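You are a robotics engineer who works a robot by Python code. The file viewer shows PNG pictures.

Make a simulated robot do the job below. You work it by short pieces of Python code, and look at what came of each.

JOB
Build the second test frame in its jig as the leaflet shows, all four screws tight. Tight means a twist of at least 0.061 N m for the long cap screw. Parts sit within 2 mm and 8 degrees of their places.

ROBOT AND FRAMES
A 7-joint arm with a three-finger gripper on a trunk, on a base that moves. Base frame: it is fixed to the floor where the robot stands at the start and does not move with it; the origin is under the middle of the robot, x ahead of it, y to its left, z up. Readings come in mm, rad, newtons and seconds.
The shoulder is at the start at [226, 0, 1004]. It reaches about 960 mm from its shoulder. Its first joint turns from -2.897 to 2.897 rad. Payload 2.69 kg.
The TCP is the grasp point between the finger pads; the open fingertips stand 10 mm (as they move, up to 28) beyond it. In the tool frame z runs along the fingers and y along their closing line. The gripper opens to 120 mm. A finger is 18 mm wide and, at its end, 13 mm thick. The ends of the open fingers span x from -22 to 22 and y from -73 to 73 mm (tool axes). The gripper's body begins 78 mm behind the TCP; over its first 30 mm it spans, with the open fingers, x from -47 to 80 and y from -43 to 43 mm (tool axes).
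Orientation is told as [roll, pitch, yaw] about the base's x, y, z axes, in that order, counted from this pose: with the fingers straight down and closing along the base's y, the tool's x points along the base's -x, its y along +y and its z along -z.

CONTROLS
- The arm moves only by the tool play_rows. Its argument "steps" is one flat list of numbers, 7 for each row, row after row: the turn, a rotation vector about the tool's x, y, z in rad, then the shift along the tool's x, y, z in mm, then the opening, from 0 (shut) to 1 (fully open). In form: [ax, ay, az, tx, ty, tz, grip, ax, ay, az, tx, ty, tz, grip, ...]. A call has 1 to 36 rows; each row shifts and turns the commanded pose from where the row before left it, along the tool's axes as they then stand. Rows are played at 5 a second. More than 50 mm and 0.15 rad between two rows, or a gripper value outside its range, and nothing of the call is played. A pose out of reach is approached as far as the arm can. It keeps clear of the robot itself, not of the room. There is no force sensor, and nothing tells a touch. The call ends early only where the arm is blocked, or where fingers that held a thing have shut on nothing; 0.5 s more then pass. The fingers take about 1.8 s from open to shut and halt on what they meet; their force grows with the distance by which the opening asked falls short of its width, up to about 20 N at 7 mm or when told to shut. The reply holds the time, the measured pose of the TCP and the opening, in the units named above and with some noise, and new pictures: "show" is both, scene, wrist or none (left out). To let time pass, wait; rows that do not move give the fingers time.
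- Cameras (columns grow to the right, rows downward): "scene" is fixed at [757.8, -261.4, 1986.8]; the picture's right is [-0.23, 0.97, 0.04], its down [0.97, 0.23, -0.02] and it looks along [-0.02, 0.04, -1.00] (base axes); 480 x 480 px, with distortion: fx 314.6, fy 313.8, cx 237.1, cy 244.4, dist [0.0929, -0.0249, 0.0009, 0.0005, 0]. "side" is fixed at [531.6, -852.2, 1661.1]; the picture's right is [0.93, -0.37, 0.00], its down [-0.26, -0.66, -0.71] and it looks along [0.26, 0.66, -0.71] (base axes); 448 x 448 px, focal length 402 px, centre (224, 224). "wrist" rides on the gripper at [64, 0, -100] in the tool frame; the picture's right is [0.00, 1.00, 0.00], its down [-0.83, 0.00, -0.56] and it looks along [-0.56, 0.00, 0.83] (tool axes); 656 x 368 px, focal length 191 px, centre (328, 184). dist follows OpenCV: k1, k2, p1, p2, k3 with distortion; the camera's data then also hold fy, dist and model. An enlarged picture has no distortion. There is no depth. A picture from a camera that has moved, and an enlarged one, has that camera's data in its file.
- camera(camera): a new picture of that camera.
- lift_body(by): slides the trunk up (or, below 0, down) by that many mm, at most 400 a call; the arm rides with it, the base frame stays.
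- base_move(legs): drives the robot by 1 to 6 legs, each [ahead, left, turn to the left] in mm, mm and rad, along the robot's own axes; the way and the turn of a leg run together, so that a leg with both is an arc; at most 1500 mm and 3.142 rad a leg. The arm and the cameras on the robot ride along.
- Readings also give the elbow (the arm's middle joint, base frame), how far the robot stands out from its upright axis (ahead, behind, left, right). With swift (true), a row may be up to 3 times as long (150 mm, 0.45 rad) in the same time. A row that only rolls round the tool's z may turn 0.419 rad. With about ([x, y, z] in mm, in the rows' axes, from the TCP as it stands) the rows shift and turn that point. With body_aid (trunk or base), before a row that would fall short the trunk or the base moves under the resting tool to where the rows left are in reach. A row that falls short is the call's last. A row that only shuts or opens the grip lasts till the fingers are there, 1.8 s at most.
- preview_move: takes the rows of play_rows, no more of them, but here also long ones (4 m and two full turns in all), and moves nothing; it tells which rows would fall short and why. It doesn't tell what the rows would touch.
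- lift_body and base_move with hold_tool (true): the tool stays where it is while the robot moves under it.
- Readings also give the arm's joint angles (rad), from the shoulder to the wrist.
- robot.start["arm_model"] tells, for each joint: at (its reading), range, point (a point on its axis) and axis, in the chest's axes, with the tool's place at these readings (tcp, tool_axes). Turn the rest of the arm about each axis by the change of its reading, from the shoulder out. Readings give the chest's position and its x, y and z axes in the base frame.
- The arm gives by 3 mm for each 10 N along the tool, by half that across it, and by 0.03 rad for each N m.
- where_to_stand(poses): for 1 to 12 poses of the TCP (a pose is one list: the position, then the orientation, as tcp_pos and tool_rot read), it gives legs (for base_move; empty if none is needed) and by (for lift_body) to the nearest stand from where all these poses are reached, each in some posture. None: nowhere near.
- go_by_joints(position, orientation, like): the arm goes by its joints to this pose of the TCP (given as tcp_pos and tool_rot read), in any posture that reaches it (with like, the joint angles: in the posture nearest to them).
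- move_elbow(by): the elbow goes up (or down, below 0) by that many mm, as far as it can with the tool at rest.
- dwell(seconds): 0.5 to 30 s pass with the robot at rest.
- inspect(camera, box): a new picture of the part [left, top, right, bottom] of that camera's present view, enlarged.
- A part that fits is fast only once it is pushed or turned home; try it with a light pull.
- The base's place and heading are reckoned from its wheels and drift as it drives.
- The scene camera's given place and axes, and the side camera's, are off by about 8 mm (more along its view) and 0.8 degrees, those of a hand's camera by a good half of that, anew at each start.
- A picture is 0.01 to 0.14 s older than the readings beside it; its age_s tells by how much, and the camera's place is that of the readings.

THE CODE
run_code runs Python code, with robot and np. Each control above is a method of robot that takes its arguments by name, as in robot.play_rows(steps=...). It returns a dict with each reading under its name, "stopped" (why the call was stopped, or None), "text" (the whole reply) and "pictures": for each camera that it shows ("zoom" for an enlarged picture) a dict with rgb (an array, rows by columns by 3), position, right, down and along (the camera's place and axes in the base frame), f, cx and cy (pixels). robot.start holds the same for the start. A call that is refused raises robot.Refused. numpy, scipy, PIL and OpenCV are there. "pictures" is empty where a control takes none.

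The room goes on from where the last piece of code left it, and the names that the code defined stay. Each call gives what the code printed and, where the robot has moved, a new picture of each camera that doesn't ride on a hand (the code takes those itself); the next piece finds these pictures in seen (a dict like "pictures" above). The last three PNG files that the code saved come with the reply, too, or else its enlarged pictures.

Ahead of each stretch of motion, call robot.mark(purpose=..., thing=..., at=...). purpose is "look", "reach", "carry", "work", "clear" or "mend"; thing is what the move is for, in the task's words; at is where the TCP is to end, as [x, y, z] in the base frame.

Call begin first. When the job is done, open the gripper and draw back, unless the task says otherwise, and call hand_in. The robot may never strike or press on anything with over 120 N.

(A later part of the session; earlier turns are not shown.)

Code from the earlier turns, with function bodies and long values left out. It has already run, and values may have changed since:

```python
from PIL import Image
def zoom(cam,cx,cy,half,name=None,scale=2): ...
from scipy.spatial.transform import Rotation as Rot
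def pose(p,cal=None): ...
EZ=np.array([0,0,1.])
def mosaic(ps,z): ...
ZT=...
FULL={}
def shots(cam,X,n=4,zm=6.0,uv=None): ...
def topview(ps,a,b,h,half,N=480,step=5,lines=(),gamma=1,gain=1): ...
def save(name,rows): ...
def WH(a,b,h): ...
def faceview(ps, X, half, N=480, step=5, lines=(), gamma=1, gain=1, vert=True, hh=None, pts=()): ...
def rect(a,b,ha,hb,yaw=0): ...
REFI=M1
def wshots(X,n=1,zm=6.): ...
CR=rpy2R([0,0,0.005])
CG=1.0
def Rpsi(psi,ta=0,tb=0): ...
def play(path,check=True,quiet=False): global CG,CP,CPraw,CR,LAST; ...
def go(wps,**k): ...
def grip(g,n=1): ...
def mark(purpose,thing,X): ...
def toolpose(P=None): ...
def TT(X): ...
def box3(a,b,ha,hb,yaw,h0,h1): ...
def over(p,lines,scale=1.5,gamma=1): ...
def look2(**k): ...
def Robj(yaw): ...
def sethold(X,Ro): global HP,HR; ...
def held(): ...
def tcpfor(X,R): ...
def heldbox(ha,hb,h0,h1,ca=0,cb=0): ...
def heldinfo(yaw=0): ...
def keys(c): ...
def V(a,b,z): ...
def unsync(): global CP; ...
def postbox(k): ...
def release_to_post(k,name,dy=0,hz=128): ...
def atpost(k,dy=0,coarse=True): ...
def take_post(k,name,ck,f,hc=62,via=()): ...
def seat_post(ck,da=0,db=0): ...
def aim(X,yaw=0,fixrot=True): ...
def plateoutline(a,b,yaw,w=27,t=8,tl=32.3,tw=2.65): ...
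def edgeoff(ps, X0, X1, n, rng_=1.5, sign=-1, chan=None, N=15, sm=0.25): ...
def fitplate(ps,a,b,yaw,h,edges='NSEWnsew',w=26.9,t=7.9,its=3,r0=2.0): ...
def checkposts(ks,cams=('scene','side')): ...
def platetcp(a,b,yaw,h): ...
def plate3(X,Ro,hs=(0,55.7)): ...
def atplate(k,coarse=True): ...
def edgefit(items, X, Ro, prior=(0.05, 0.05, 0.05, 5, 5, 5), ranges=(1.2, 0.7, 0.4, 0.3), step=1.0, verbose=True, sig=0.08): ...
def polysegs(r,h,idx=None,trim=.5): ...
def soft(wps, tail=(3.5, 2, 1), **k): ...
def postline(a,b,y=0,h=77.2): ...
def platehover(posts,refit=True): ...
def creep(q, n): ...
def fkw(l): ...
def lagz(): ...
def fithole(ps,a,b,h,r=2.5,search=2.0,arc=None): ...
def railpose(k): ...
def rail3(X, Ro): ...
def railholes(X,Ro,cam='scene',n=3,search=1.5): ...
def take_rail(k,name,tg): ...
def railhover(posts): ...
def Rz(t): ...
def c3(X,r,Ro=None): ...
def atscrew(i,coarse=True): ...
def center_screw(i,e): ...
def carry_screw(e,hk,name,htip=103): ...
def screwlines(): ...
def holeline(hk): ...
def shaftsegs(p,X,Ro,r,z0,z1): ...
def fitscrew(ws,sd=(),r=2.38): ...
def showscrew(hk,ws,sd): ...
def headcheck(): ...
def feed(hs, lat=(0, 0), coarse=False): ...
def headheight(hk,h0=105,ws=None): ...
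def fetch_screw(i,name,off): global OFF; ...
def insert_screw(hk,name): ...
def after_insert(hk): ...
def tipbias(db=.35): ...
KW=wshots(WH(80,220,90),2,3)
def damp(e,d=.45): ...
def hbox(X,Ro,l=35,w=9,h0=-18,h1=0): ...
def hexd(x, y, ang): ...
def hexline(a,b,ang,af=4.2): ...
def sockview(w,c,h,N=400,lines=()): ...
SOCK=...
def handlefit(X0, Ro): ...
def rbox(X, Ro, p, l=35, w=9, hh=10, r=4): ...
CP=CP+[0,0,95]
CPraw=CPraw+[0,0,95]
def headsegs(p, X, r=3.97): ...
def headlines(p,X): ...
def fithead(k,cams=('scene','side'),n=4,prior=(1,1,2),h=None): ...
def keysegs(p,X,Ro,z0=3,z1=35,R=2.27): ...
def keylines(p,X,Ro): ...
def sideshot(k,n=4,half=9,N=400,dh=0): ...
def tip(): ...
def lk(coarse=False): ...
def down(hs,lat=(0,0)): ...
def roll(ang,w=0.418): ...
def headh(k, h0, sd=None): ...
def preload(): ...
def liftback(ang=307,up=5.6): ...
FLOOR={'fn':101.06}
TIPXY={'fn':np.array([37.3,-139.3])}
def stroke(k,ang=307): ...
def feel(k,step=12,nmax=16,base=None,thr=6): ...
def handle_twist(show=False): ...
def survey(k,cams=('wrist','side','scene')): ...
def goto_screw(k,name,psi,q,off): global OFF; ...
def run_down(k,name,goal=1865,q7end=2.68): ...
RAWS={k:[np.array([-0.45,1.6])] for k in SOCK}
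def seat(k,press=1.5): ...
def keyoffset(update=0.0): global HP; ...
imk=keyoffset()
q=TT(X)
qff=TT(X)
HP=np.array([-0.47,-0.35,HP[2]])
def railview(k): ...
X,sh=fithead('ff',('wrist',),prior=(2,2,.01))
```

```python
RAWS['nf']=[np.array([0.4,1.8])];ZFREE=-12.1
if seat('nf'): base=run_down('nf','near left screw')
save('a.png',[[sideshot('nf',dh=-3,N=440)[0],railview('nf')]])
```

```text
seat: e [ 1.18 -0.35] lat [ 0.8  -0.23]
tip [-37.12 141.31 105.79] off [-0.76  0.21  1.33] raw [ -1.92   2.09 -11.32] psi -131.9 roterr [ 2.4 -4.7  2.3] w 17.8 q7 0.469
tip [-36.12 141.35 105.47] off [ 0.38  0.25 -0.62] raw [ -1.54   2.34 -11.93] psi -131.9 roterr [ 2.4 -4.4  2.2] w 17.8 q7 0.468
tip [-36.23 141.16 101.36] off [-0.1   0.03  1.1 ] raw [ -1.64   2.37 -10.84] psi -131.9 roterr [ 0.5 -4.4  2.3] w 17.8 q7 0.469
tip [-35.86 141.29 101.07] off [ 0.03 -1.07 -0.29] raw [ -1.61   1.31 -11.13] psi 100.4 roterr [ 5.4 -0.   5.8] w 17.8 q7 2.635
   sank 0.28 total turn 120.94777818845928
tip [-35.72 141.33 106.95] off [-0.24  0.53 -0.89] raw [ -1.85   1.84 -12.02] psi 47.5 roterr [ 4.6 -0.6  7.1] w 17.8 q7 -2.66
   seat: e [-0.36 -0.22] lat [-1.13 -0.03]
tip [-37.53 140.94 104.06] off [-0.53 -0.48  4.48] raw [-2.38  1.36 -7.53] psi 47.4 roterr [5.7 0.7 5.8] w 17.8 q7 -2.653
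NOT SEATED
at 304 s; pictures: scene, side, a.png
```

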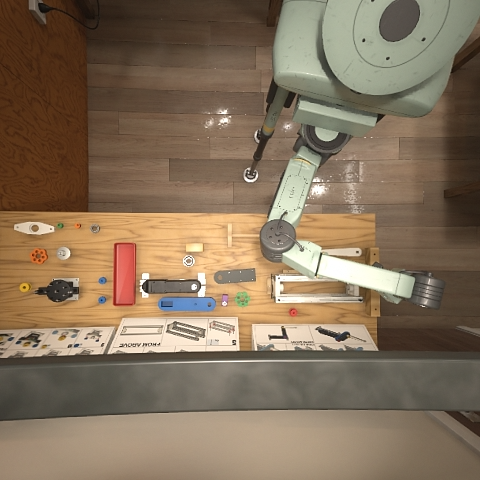

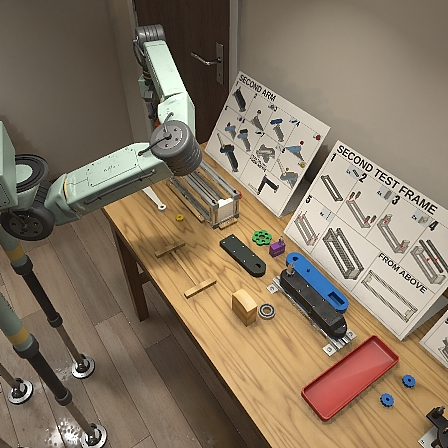

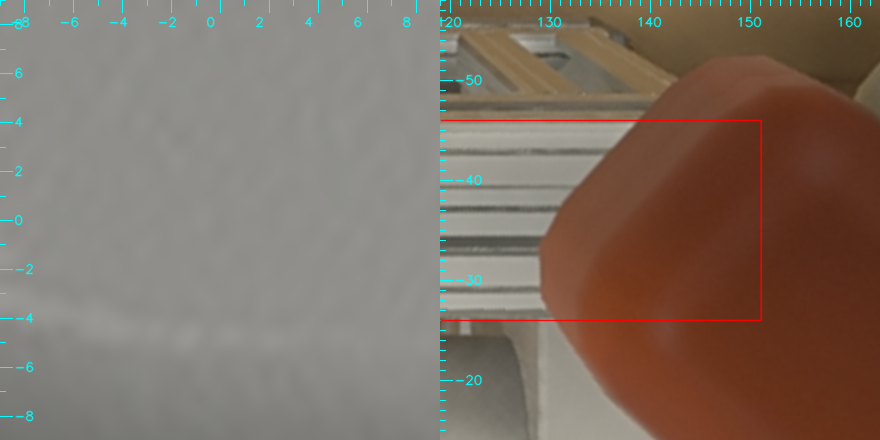

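```python
def reseat(k):
    mark('mend','hex key',CP-[0,0,3])
    e=TIPXY[k]-tip()[:2];d=preload();up=FLOOR[k]+4.7-tip()[2]
    play([(CP+[0,0,d+up*.6],CR,CG),(CP+V(e[0]*.6,e[1]*.6,d+up),CR,CG)],quiet=True);lk()
    return seat(k)
RAWS['nf']=RAWS['nf'][1:];print(RAWS['nf'])
if reseat('nf'): base=run_down('nf','near left screw')
save('a.png',[[railview('nf')]])
```

```text
[array([-0.677,  2.149]), array([-1.778,  2.378])]
tip [-36.67 140.89 106.09] off [-0.09 -0.11 -4.25] raw [ -2.47   1.24 -11.78] psi 47.4 roterr [5.4 0.1 5.7] w 17.8 q7 -2.655
   seat: e [0.59 0.22] lat [0.01 0.04]
tip [-35.91 141.01 101.02] off [0.46 0.01 1.44] raw [ -2.     1.26 -10.34] psi 47.4 roterr [ 6.  -2.4  5.9] w 17.8 q7 -2.653
tip [-35.89 141.2  100.39] off [ 0.2  -0.   -0.63] raw [ -1.81   1.25 -10.97] psi 98.8 roterr [ 4.2 -3.5  5.9] w 17.8 q7 2.691
   sank 0.63 total turn 422.56175425316
tip [-35.66 140.55 106.44] off [-0.29 -0.12 -0.87] raw [ -2.1    1.13 -11.85] psi 45.8 roterr [ 3.3 -5.4  6. ] w 17.8 q7 -2.611
   seat: e [-0.32  0.54] lat [-0.23  0.21]
tip [-35.71 140.78 100.41] off [ 0.29 -0.01  1.53] raw [ -1.81   1.11 -10.32] psi 45.7 roterr [ 3.5 -4.4  4.5] w 17.8 q7 -2.608
tip [-36.1  141.28  99.75] off [ 0.16  0.06 -0.66] raw [ -1.65   1.18 -10.98] psi 100.2 roterr [ 3.6 -2.4 13.8] w 17.8 q7 2.66
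   sank 0.66 total turn 721.5716371389912
tip [-36.29 139.91 105.87] off [-0.18 -0.51 -0.79] raw [ -1.84   0.67 -11.77] psi 46.8 roterr [-0.2  0.4  6.1] w 17.8 q7 -2.63
   seat: e [0.4  1.09] lat [0.24 0.35]
tip [-35.98 141.11 103.12] off [0.13 0.76 0.67] raw [ -1.71   1.43 -11.1 ] psi 46.8 roterr [0.6 0.9 7.2] w 17.8 q7 -2.63
tip [-35.94 141.2   99.67] off [-0.1   0.1   0.92] raw [ -1.81   1.53 -10.18] psi 46.8 roterr [ 0.5 -0.3  7.2] w 17.8 q7 -2.628
tip [-35.82 141.39  99.05] off [ 0.61 -0.54 -0.62] raw [ -1.2    0.99 -10.8 ] psi 99.4 roterr [3.2 1.2 2.4] w 17.8 q7 2.672
   sank 0.62 total turn 1021.7388947709865
tip [-37.37 141.42 104.72] off [-1.86  0.43 -1.42] raw [ -3.06   1.42 -12.23] psi 46.6 roterr [3.3 1.2 6.1] w 17.8 q7 -2.627
   seat: e [ 1.47 -0.26] lat [ 0.57 -0.2 ]
tip [-36.47 141.46 101.93] off [0.31 0.31 0.18] raw [ -2.75   1.73 -12.05] psi 47.1 roterr [ 2.8  1.  14.2] w 17.8 q7 -2.635
tip [-35.93 140.96  99.08] off [-0.24 -0.45  1.52] raw [ -2.99   1.28 -10.53] psi 47.1 roterr [ 2.3 -5.7 13.8] w 17.8 q7 -2.632
tip [-35.97 141.24  98.34] off [ 0.88  0.33 -0.73] raw [ -2.11   1.6  -11.26] psi 99.4 roterr [-1.7 -0.4  9.4] w 17.8 q7 2.667
   sank 0.73 total turn 1322.1376273522146
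tip [-36.28 142.01 103.99] off [-0.5   0.49 -1.  ] raw [ -2.61   2.09 -12.26] psi 46.5 roterr [ 4.4  0.6 10.4] w 17.8 q7 -2.628
   seat: e [ 0.35 -0.92] lat [-0.11 -0.39]
tip [-36.35 140.55 101.83] off [-0.18 -0.88  0.78] raw [ -2.79   1.21 -11.47] psi 46.3 roterr [ 2.9 -1.3  8.4] w 17.8 q7 -2.625
tip [-35.93 140.9   98.27] off [-0.4   0.15  1.29] raw [ -3.18   1.35 -10.18] psi 46.3 roterr [ 4.6 -8.4  8.1] w 17.8 q7 -2.62
tip [-36.01 141.31  97.61] off [ 1.05  0.78 -0.65] raw [ -2.13   2.14 -10.83] psi 99.8 roterr [-2.3 -1.2 10.4] w 17.8 q7 2.66
   sank 0.66 total turn 1621.8419350857444
tip [-36.38 141.12 102.99] off [-0.31 -0.49 -1.69] raw [ -2.44   1.64 -12.52] psi 46.7 roterr [4.  2.  9.5] w 17.8 q7 -2.635
   seat: e [ 0.43 -0.06] lat [0.04 0.09]
tip [-36.27 140.99  97.59] off [-0.05 -0.06  1.48] raw [ -2.49   1.58 -11.05] psi 47.0 roterr [ 2.6  0.9 15.5] w 17.8 q7 -2.639
tip [-36.89 141.28  97.34] off [ 0.13  0.08 -0.25] raw [ -2.36   1.66 -11.29] psi 157.5 roterr [ 0.9 -0.1 26.7] w 17.8 q7 1.655
   sank 0.25 total turn 1865.0
twist before 1.5384615384615057 now [-6.538 -0.05  18.04  17.84 ]
at 351 s; pictures: scene, side, a.png
```

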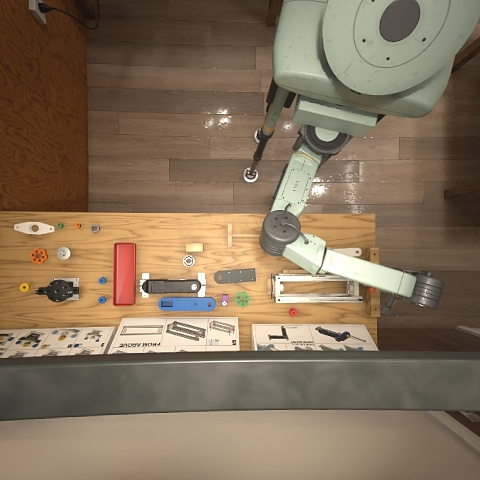

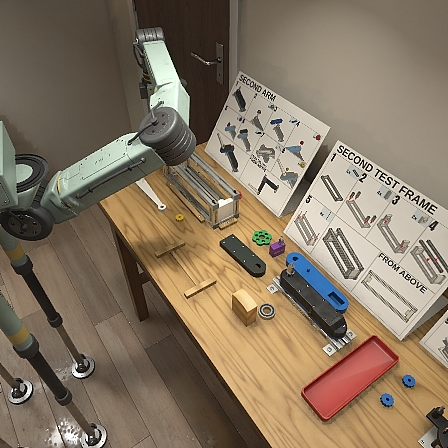

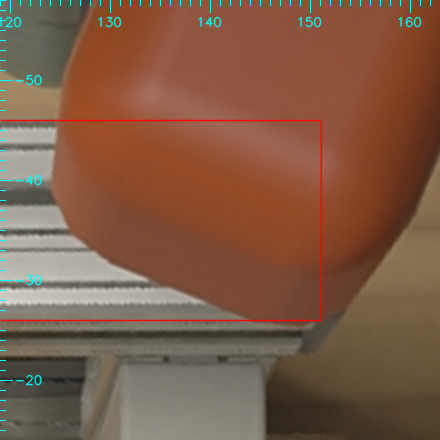

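```python
play(roll(np.radians(-5)),quiet=True);lk();print(handle_twist())
imk=keyoffset()
SOCK['ff'][:2]=[37.9,140.9]
q=survey('ff',('wrist','side'));Image.fromarray(imk).save('b.png')
```

```text
tip [-36.9  141.04  97.26] off [ 0.14 -0.73 -0.08] raw [ -2.22   0.93 -11.37] psi 161.3 roterr [5.4 0.9 5.2] w 17.8 q7 1.587
[-4.231 -0.03  18.04  17.84 ]
edgefit n 79 inl 0.44 d [-0.02 -0.18  0.   -0.46  0.04 -0.  ] sd [1.   0.98 0.1  0.21 1.98 0.01]
key beside model 0.46 along tool [ 0.99  0.1  -0.  ]
ff head [ 37.762 141.005 105.909]
at 352 s; pictures: scene, side, a.png, b.png
```

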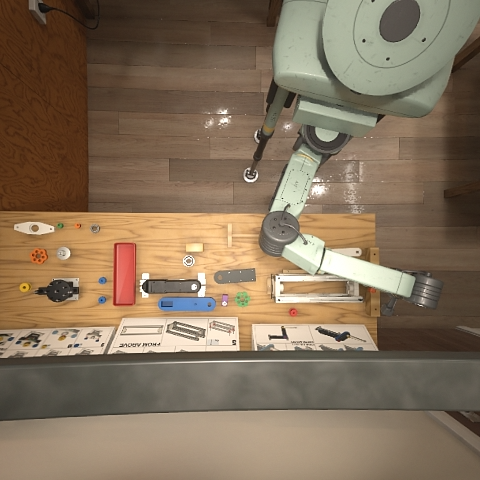

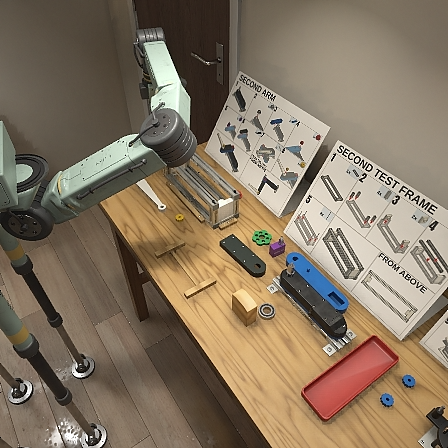

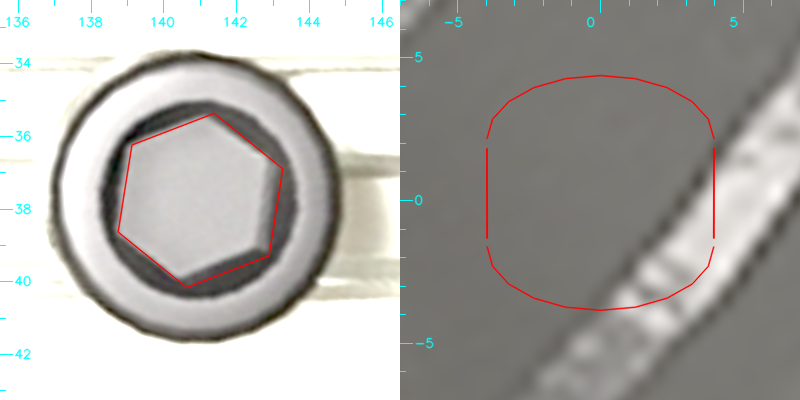

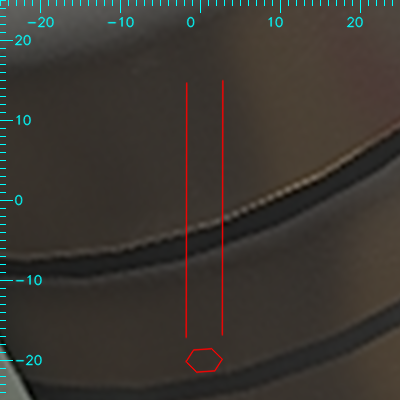

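```python
CR=Rz(.011)@CR
q=np.array([37.72,140.9,105.9]);ZFREE=-12.2
goto_screw('ff','far left screw',np.radians(-129),q,[-2.3,1.6,-12.2])
SOCK['nf'][:2]=[-36.8,141.0];X,sh=fithead('nf',('wrist',),h=101.8,prior=(2,2,.01))
RAWS['ff']=[np.array([-2.1,1.9])]
if seat('ff'): base=run_down('ff','far left screw')
save('a.png',[[sideshot('ff',dh=-3,N=440)[0],faceview(sh['wrist'],X-[0,0,3],12,N=440,vert=False,gamma=.6,lines=headlines(sh['wrist'][0],X))]])
```

```text
tip [ 37.84 141.55 107.75] off [0.14 1.13 0.15] raw [ -2.16   2.73 -12.05] psi -128.8 roterr [-4.2  0.1  3.5] w 17.8 q7 0.23
nf head [-36.622 140.859 101.8  ]
   seat: e [-0.12 -0.65] lat [-0.15 -0.52]
tip [ 37.6  140.82 101.06] off [ 0.   -0.22  0.8 ] raw [ -2.16   2.51 -11.26] psi -128.8 roterr [-4.  1.  3.] w 17.8 q7 0.223
tip [ 37.74 141.51 101.01] off [-0.69 -0.59 -0.05] raw [ -2.85   1.92 -11.31] psi 89.0 roterr [1.8 1.8 2.6] w 17.8 q7 2.651
   sank 0.05 total turn 135.18348756627972
odd stroke
at 358 s; pictures: scene, side, a.png
```

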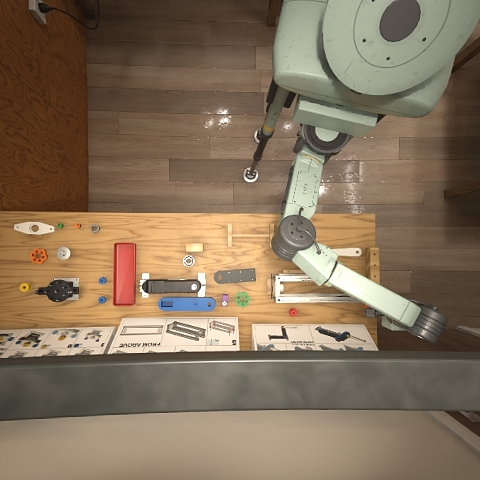

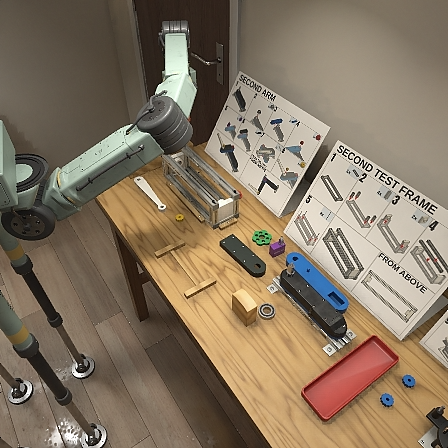

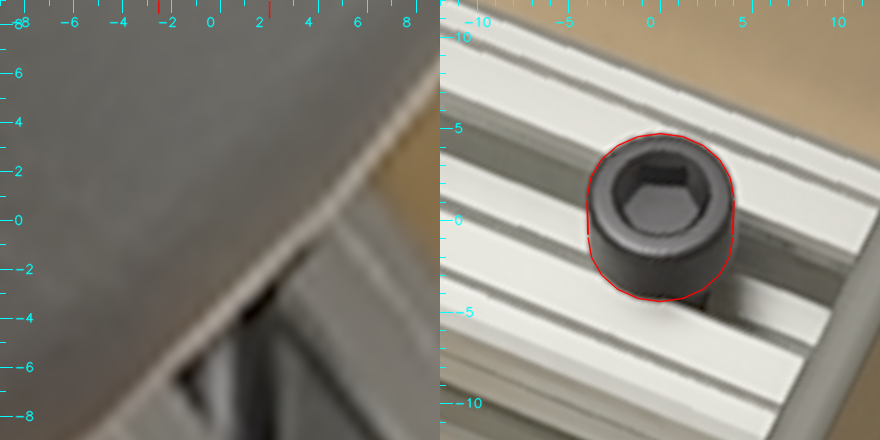

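```python
liftback(307,5.8)
if seat('ff'): base=run_down('ff','far left screw')
save('a.png',[[sideshot('ff',dh=-3,N=440)[0]]])
```

```text
tip [ 38.59 141.19 106.82] off [-0.06 -0.18 -0.89] raw [ -2.91   1.74 -12.19] psi 35.7 roterr [ 4.7 -4.1 -2.1] w 17.8 q7 -2.637
   seat: e [-0.91 -0.2 ] lat [-1.05 -0.1 ]
tip [ 36.86 140.6  103.92] off [-0.72 -0.57  0.22] raw [ -3.62   1.17 -11.98] psi 35.7 roterr [ 5.4 -4.4 -2.2] w 17.8 q7 -2.635
tip [ 36.9  141.56 103.76] off [-0.39  0.84 -0.46] raw [ -4.01   2.   -12.44] psi 35.7 roterr [ 4.5 -3.9 -2. ] w 17.8 q7 -2.634
not centred [ 0.776 -0.569]
at 363 s; pictures: scene, side, a.png
```

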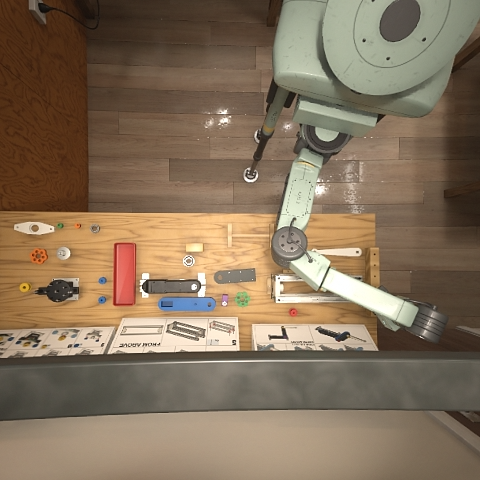

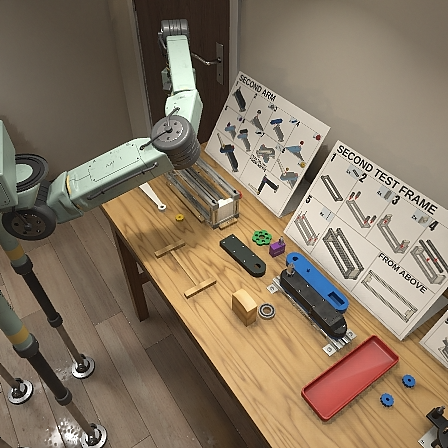

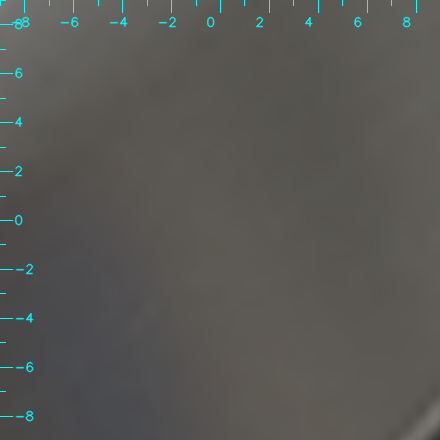

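```python
RAWS['ff']=RAWS['ff'][2:]+[tip()[:2]-TT(CPraw+CR@HP)[:2]];print(RAWS['ff'])
fl=FLOOR['ff'];down([fl+2.4,fl+1.4,fl,fl-1.5],(.55,-.3))
if tip()[2]<fl+.35: base=run_down('ff','far left screw')
save('a.png',[[sideshot('ff',dh=-3,N=440)[0]]])
```

```text
[array([-2.438,  2.276]), array([-3.564,  2.514])]
tip [ 38.03 141.2  100.86] off [ 0.52 -0.04  1.35] raw [ -3.49   1.97 -11.09] psi 35.7 roterr [ 4.3 -4.4 -2.1] w 17.8 q7 -2.635
tip [ 37.93 141.42 100.25] off [ 0.48  0.03 -0.6 ] raw [ -3.01   2.   -11.69] psi 88.1 roterr [ 1.8 -1.3 -1.8] w 17.8 q7 2.677
   sank 0.61 total turn 435.75582635943255
tip [ 37.59 140.65 106.49] off [-0.67 -0.58 -0.08] raw [ -3.68   1.42 -11.77] psi 35.5 roterr [ 4.3 -2.3  4.5] w 17.8 q7 -2.634
   seat: e [0.28 0.51] lat [0.08 0.28]
tip [ 38.06 141.01 100.16] off [0.34 0.03 1.4 ] raw [ -3.34   1.45 -10.36] psi 35.3 roterr [ 4.7 -2.7  1.8] w 17.8 q7 -2.627
tip [ 37.94 141.4   99.6 ] off [ 0.68  0.14 -0.56] raw [ -2.67   1.59 -10.92] psi 88.3 roterr [2.7 2.3 2.8] w 17.8 q7 2.66
   sank 0.56 total turn 735.8652152541197
tip [ 38.12 140.42 105.22] off [-0.57 -0.43 -1.46] raw [ -3.23   1.16 -12.37] psi 35.2 roterr [ 2.  -2.3  1.5] w 17.8 q7 -2.632
   seat: e [-0.16  0.73] lat [-0.07  0.29]
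tip [ 38.35 141.21  99.58] off [0.29 0.56 1.49] raw [ -2.94   1.72 -10.89] psi 35.2 roterr [ 1.5 -2.4  1.3] w 17.8 q7 -2.628
tip [ 38.36 141.45  98.9 ] off [ 0.01 -0.07 -0.68] raw [ -2.93   1.65 -11.57] psi 88.1 roterr [ 0.  -4.2  3.1] w 17.8 q7 2.676
   sank 0.68 total turn 1036.032472886115
tip [ 37.88 141.46 104.34] off [-0.25  0.21 -0.99] raw [ -3.18   1.86 -12.56] psi 35.3 roterr [ 2.5 -0.3  5.3] w 17.8 q7 -2.628
   seat: e [ 0.32 -0.23] lat [ 0.29 -0.16]
tip [ 38.33 141.11  98.88] off [ 0.1  -0.11  1.48] raw [ -3.08   1.76 -11.08] psi 35.1 roterr [ 1.7 -0.8  2.4] w 17.8 q7 -2.623
tip [ 38.32 141.25  98.23] off [ 0.44 -0.26 -0.65] raw [ -2.64   1.5  -11.73] psi 88.6 roterr [1.  1.1 9.2] w 17.8 q7 2.655
   sank 0.65 total turn 1335.9103868315694
tip [ 37.88 141.19 104.04] off [-0.88  0.09 -0.45] raw [ -3.52   1.59 -12.18] psi 35.4 roterr [ 3.8 -0.8  4.7] w 17.8 q7 -2.634
   seat: e [ 0.39 -0.01] lat [ 0.2  -0.01]
tip [ 38.29 141.14  98.26] off [ 0.12 -0.1   1.53] raw [ -3.4    1.49 -10.65] psi 35.3 roterr [ 4.4 -1.6  4. ] w 17.8 q7 -2.63
tip [ 38.31 141.21  97.53] off [ 0.08  0.24 -0.73] raw [ -3.32   1.73 -11.38] psi 88.1 roterr [-1.2 -2.9  4.3] w 17.8 q7 2.677
   sank 0.73 total turn 1636.1933819381813
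tip [ 38.25 140.89 103.33] off [-0.08 -0.3  -0.82] raw [ -3.4    1.43 -12.2 ] psi 35.1 roterr [ 2.8 -1.2  5.1] w 17.8 q7 -2.627
   seat: e [0.04 0.28] lat [-0.03  0.11]
tip [ 38.32 141.09  97.46] off [0.03 0.18 1.43] raw [ -3.37   1.61 -10.77] psi 34.9 roterr [ 2.  -1.7  2.3] w 17.8 q7 -2.62
tip [ 38.12 141.31  97.15] off [ 0.84  0.1  -0.31] raw [ -2.53   1.7  -11.08] psi 160.1 roterr [-1.3 -0.6 18.5] w 17.8 q7 1.426
   sank 0.31 total turn 1865.0
twist before 1.1538461538461293 now [-8.462 -0.06  17.92  17.84 ]
at 408 s; pictures: scene, side, a.png
```

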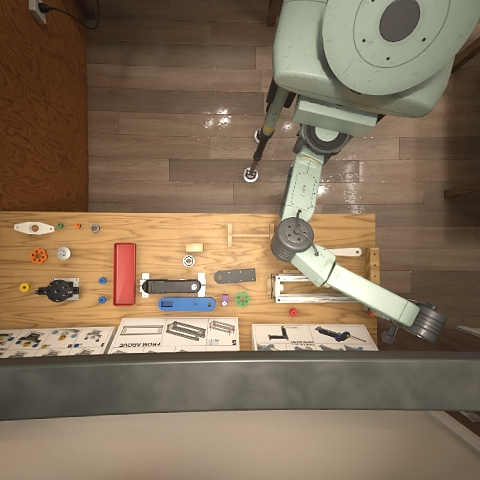

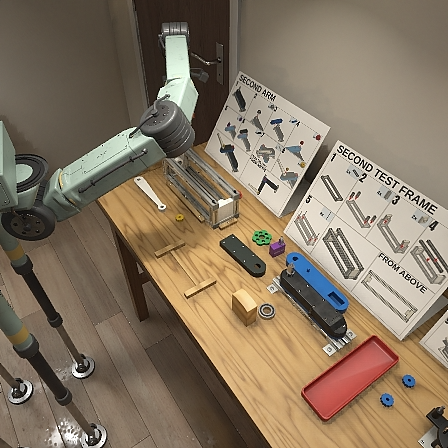

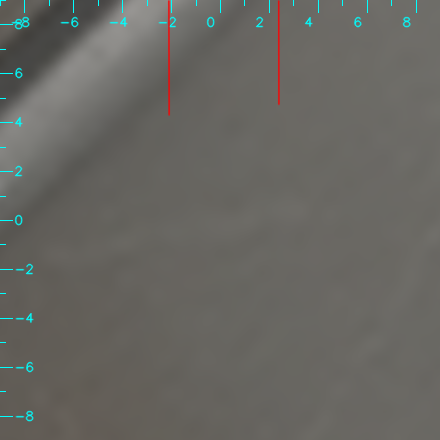

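```python
CR=Rz(.005)@CR
KH=np.array([80.15,219.95]);Rn=Rpsi(0)
mark('carry','hex key',tcpfor(WH(*KH,3),Rn))
R1=CR@Rot.from_rotvec([0,0,np.radians(-5)]).as_matrix();OFF=np.array([-3.1,1.6,-12.1]);unsync()
pre=[(CP.copy(),R1,CG),(CP+[0,0,3],R1,CG),(CP+[0,0,9],R1,CG)]
keep=(CP,CR);CP,CR=pre[-1][:2]
path=soft([(CP+[0,0,9],),(tcpfor(WH(*KH,108),Rpsi(-1.1)),Rpsi(-1.1)),(tcpfor(WH(*KH,47.5),Rn),Rn)],tail=(2.5,1.2,.7),v=30,w=.148,blend=20)
CP,CR=keep
print(np.round([TT(p+R@HP) for p,R,g in path][::2]))
assert all(TT(p+R@HP)[2]>104 or TT(p+R@HP)[1]>165 for p,R,g in path)
play(pre+path,quiet=True);lk(coarse=True)
save('a.png',[[topview(KW,*KH,44.8,8,N=368,lines=[rect(*KH,2.7,2.7)]),FULL['wrist']['rgb']]])
```

```text
[[ 38. 143. 110.]
 [ 43. 152. 113.]
 [ 48. 162. 113.]
 [ 54. 172. 112.]
 [ 59. 182. 111.]
 [ 64. 192. 110.]
 [ 70. 201. 109.]
 [ 75. 211. 109.]
 [ 80. 219. 105.]
 [ 80. 220.  91.]
 [ 80. 220.  76.]
 [ 80. 220.  62.]
 [ 80. 220.  52.]
 [ 80. 220.  48.]]
tip [ 80.76 220.31  48.17] off [0.27 0.05 0.67] raw [ -2.83   1.65 -11.43] psi -0.1 roterr [ 2.7 -2.9 -1. ] w 17.8 q7 -2.061
at 414 s; pictures: scene, side, a.png
```

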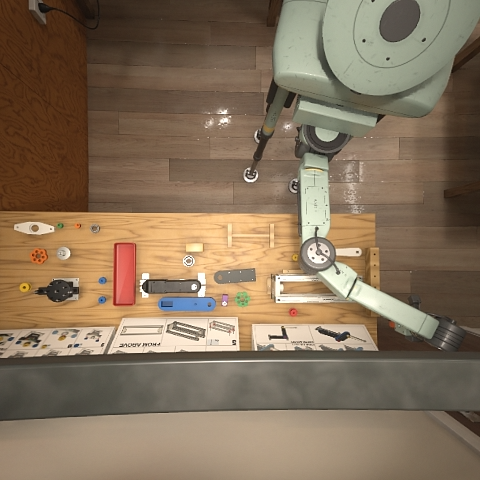

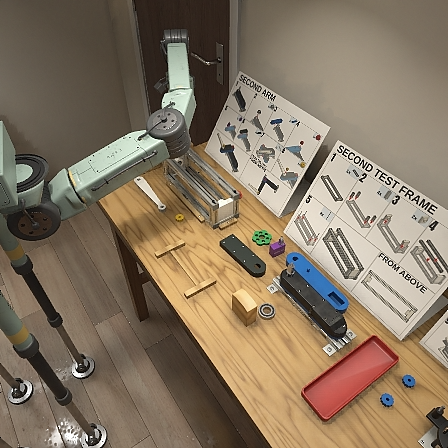

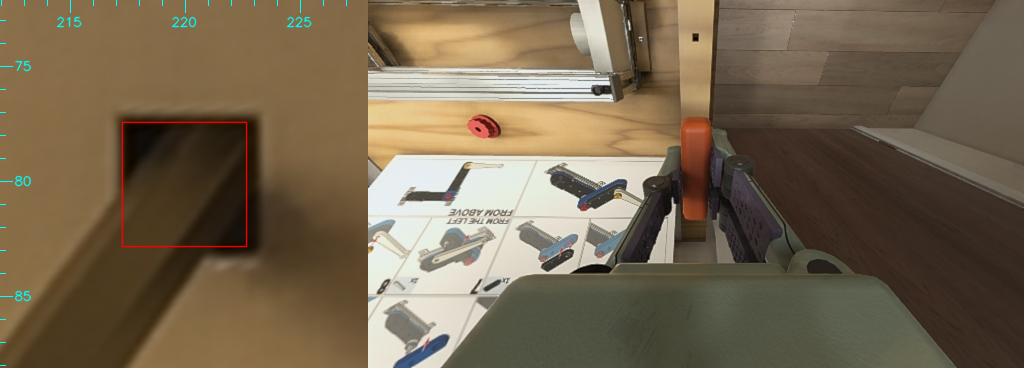

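```python
off=down([46.3,44.8,43.2,41.5],(-.25,-.05))
if off[2]<1.2:
    e=np.array([80.2,220.1])-tip()[:2];h=tip()[2];p0=CP+V(e[0]*.4,e[1]*.4,0)
    play([(p0+[0,0,z-h],CR,CG) for z in(35,25,15,8,4.5,2.3)],quiet=True);lk(coarse=True)
save('a.png',[FULL['wrist']['rgb']])
```

```text
tip [ 80.77 220.35  40.55] off [ 0.31  0.11 -0.95] raw [ -2.51   1.75 -12.38] psi -0.1 roterr [ 2.6 -2.5 -1.2] w 17.8 q7 -2.058
tip [ 80.06 220.8    2.81] off [-0.55  0.52  0.51] raw [ -3.07   2.28 -11.87] psi -0.1 roterr [ 2.8 -3.1 -1.1] w 17.8 q7 -2.037
at 417 s; pictures: scene, side, a.png
```

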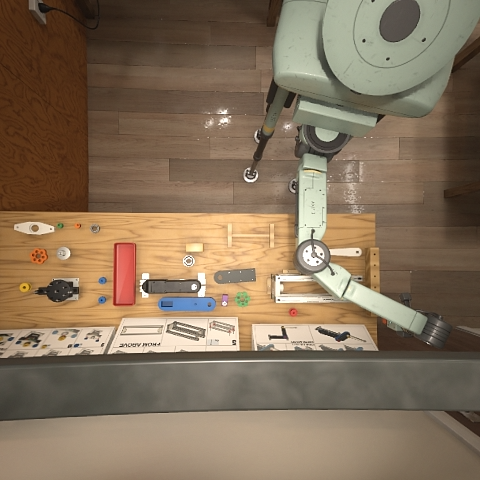

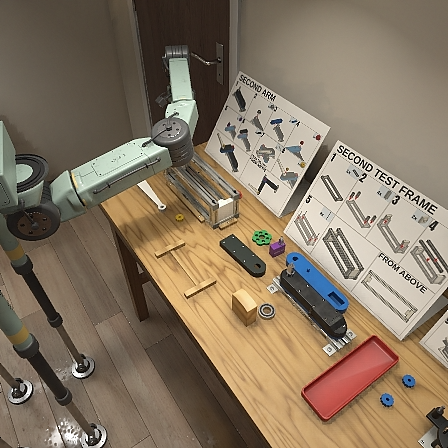

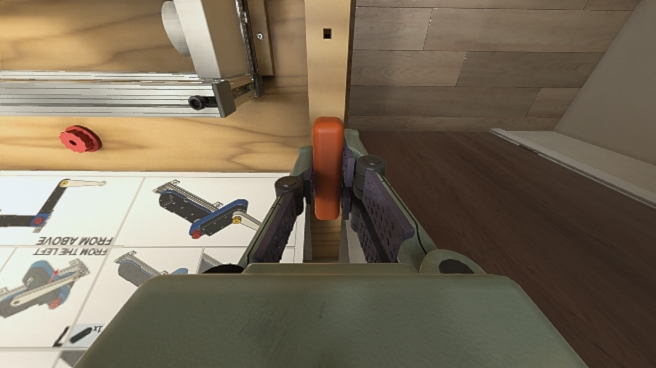

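```python
tp=WH(-220,215,260);mark('clear','hex key',tp)
grip(0.38)
go([(CP+[0,0,55],),(CP+[0,0,100],None,1.0),(tp,)],v=40,blend=15)
C=WH(0,0,50)
s1=shots('side',WH(0,-140,55),3);s2=shots('side',WH(0,140,55),3);s0=shots('side',WH(0,40,60),1,3.2);t1=shots('scene',WH(0,-80,97),3)+shots('scene',WH(0,110,97),3)
for k in SOCK:
    SOCK[k][:2]={'fn':(37.9,-138.9),'nn':(-36.5,-138.9),'ff':(38.2,141),'nf':(-36.4,141)}[k];fithead(k,h=101.8,n=4)
tv=topview(t1,0,40,97,215,N=1400,step=50)[440:960]
save('a.png',[[s0[0]['rgb'],faceview(s1,WH(0,-140,55),70,N=448,vert=False,step=50),faceview(s2,WH(0,140,55),70,N=448,vert=False,step=50)],[tv]])
```

```text
t 417.9 tcp [ 79.084 219.931 116.028] cmd [ 79.233 220.828 117.846] rot [0.002, -0.002, 0.23] w 45.1 q [-0.033, 1.733, -1.456, 1.279, -1.447, 1.724, -2.037] chest z 1028.0
t 420.7 tcp [-219.879  211.704  258.028] cmd [-220.  215.  260.] rot [-0.002, -0.005, 0.232] w 119.9 q [0.12, 1.993, -1.063, 2.012, -0.962, 1.803, -1.295] chest z 1027.9
ff head [ 38.446 140.795 102.108]
nf head [-35.869 140.836 102.089]
fn head [  38.401 -138.981  101.975]
nn head [ -35.908 -138.942  101.897]
at 421 s; pictures: scene, side, a.png
```

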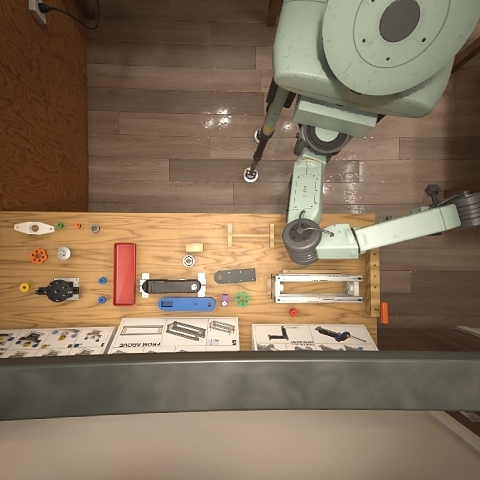

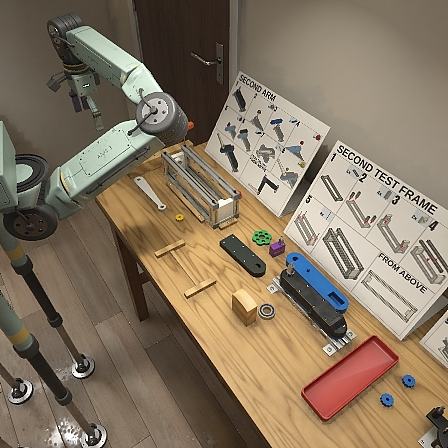

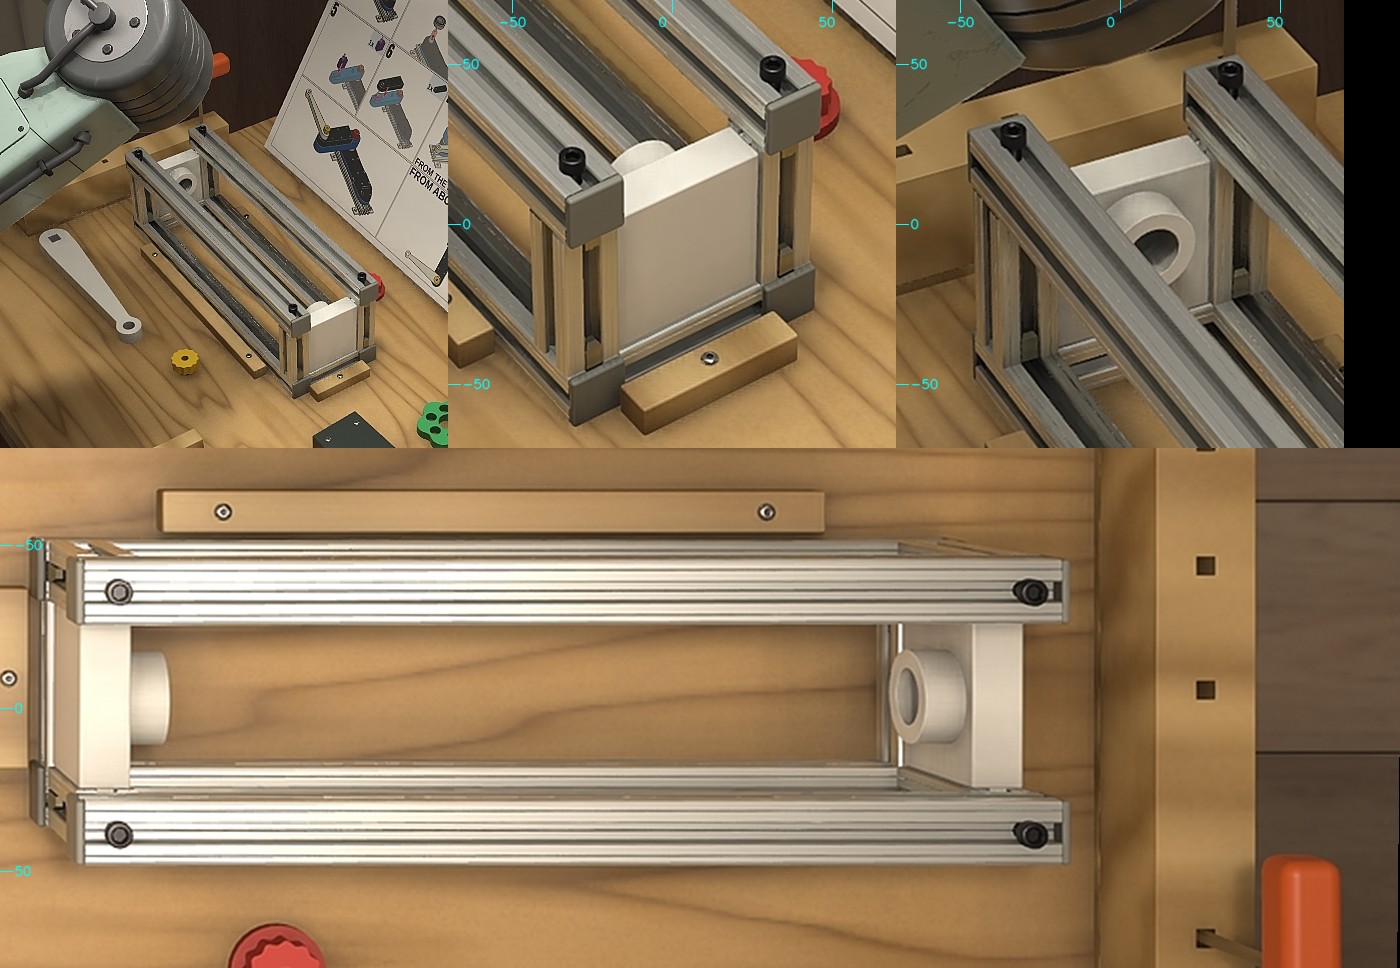

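```python
now=[zoom('scene',cx,cy,40) for cx in(170,235,300,365) for cy in(245,295)]
M3,_=mosaic(now,ZT)
Image.fromarray(np.vstack([REFI,M3]).clip(0,255).astype(np.uint8)).resize((1078,1000),Image.LANCZOS).save('a.png')
```

```text
at 421 s; pictures: a.png
```

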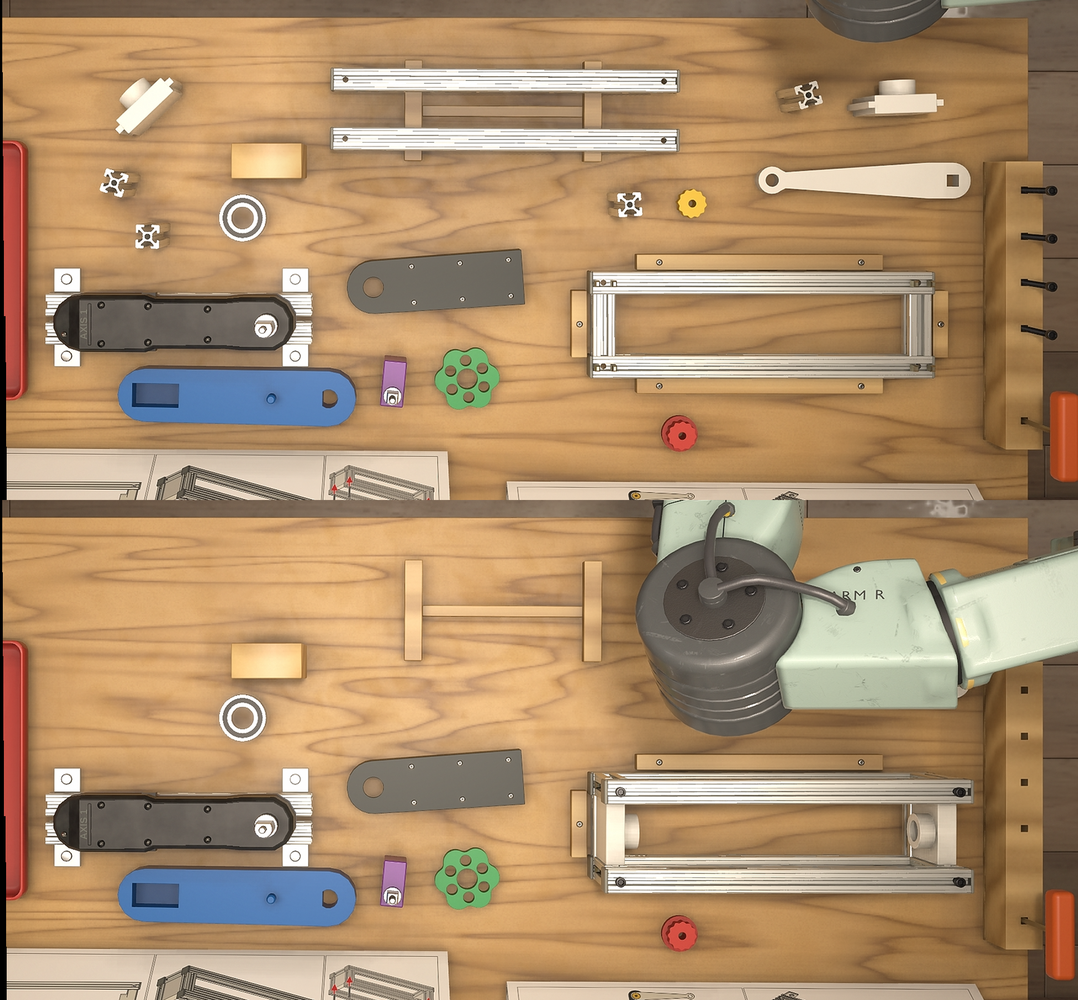

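Request:
hand_in()

```text
Handed in.
```

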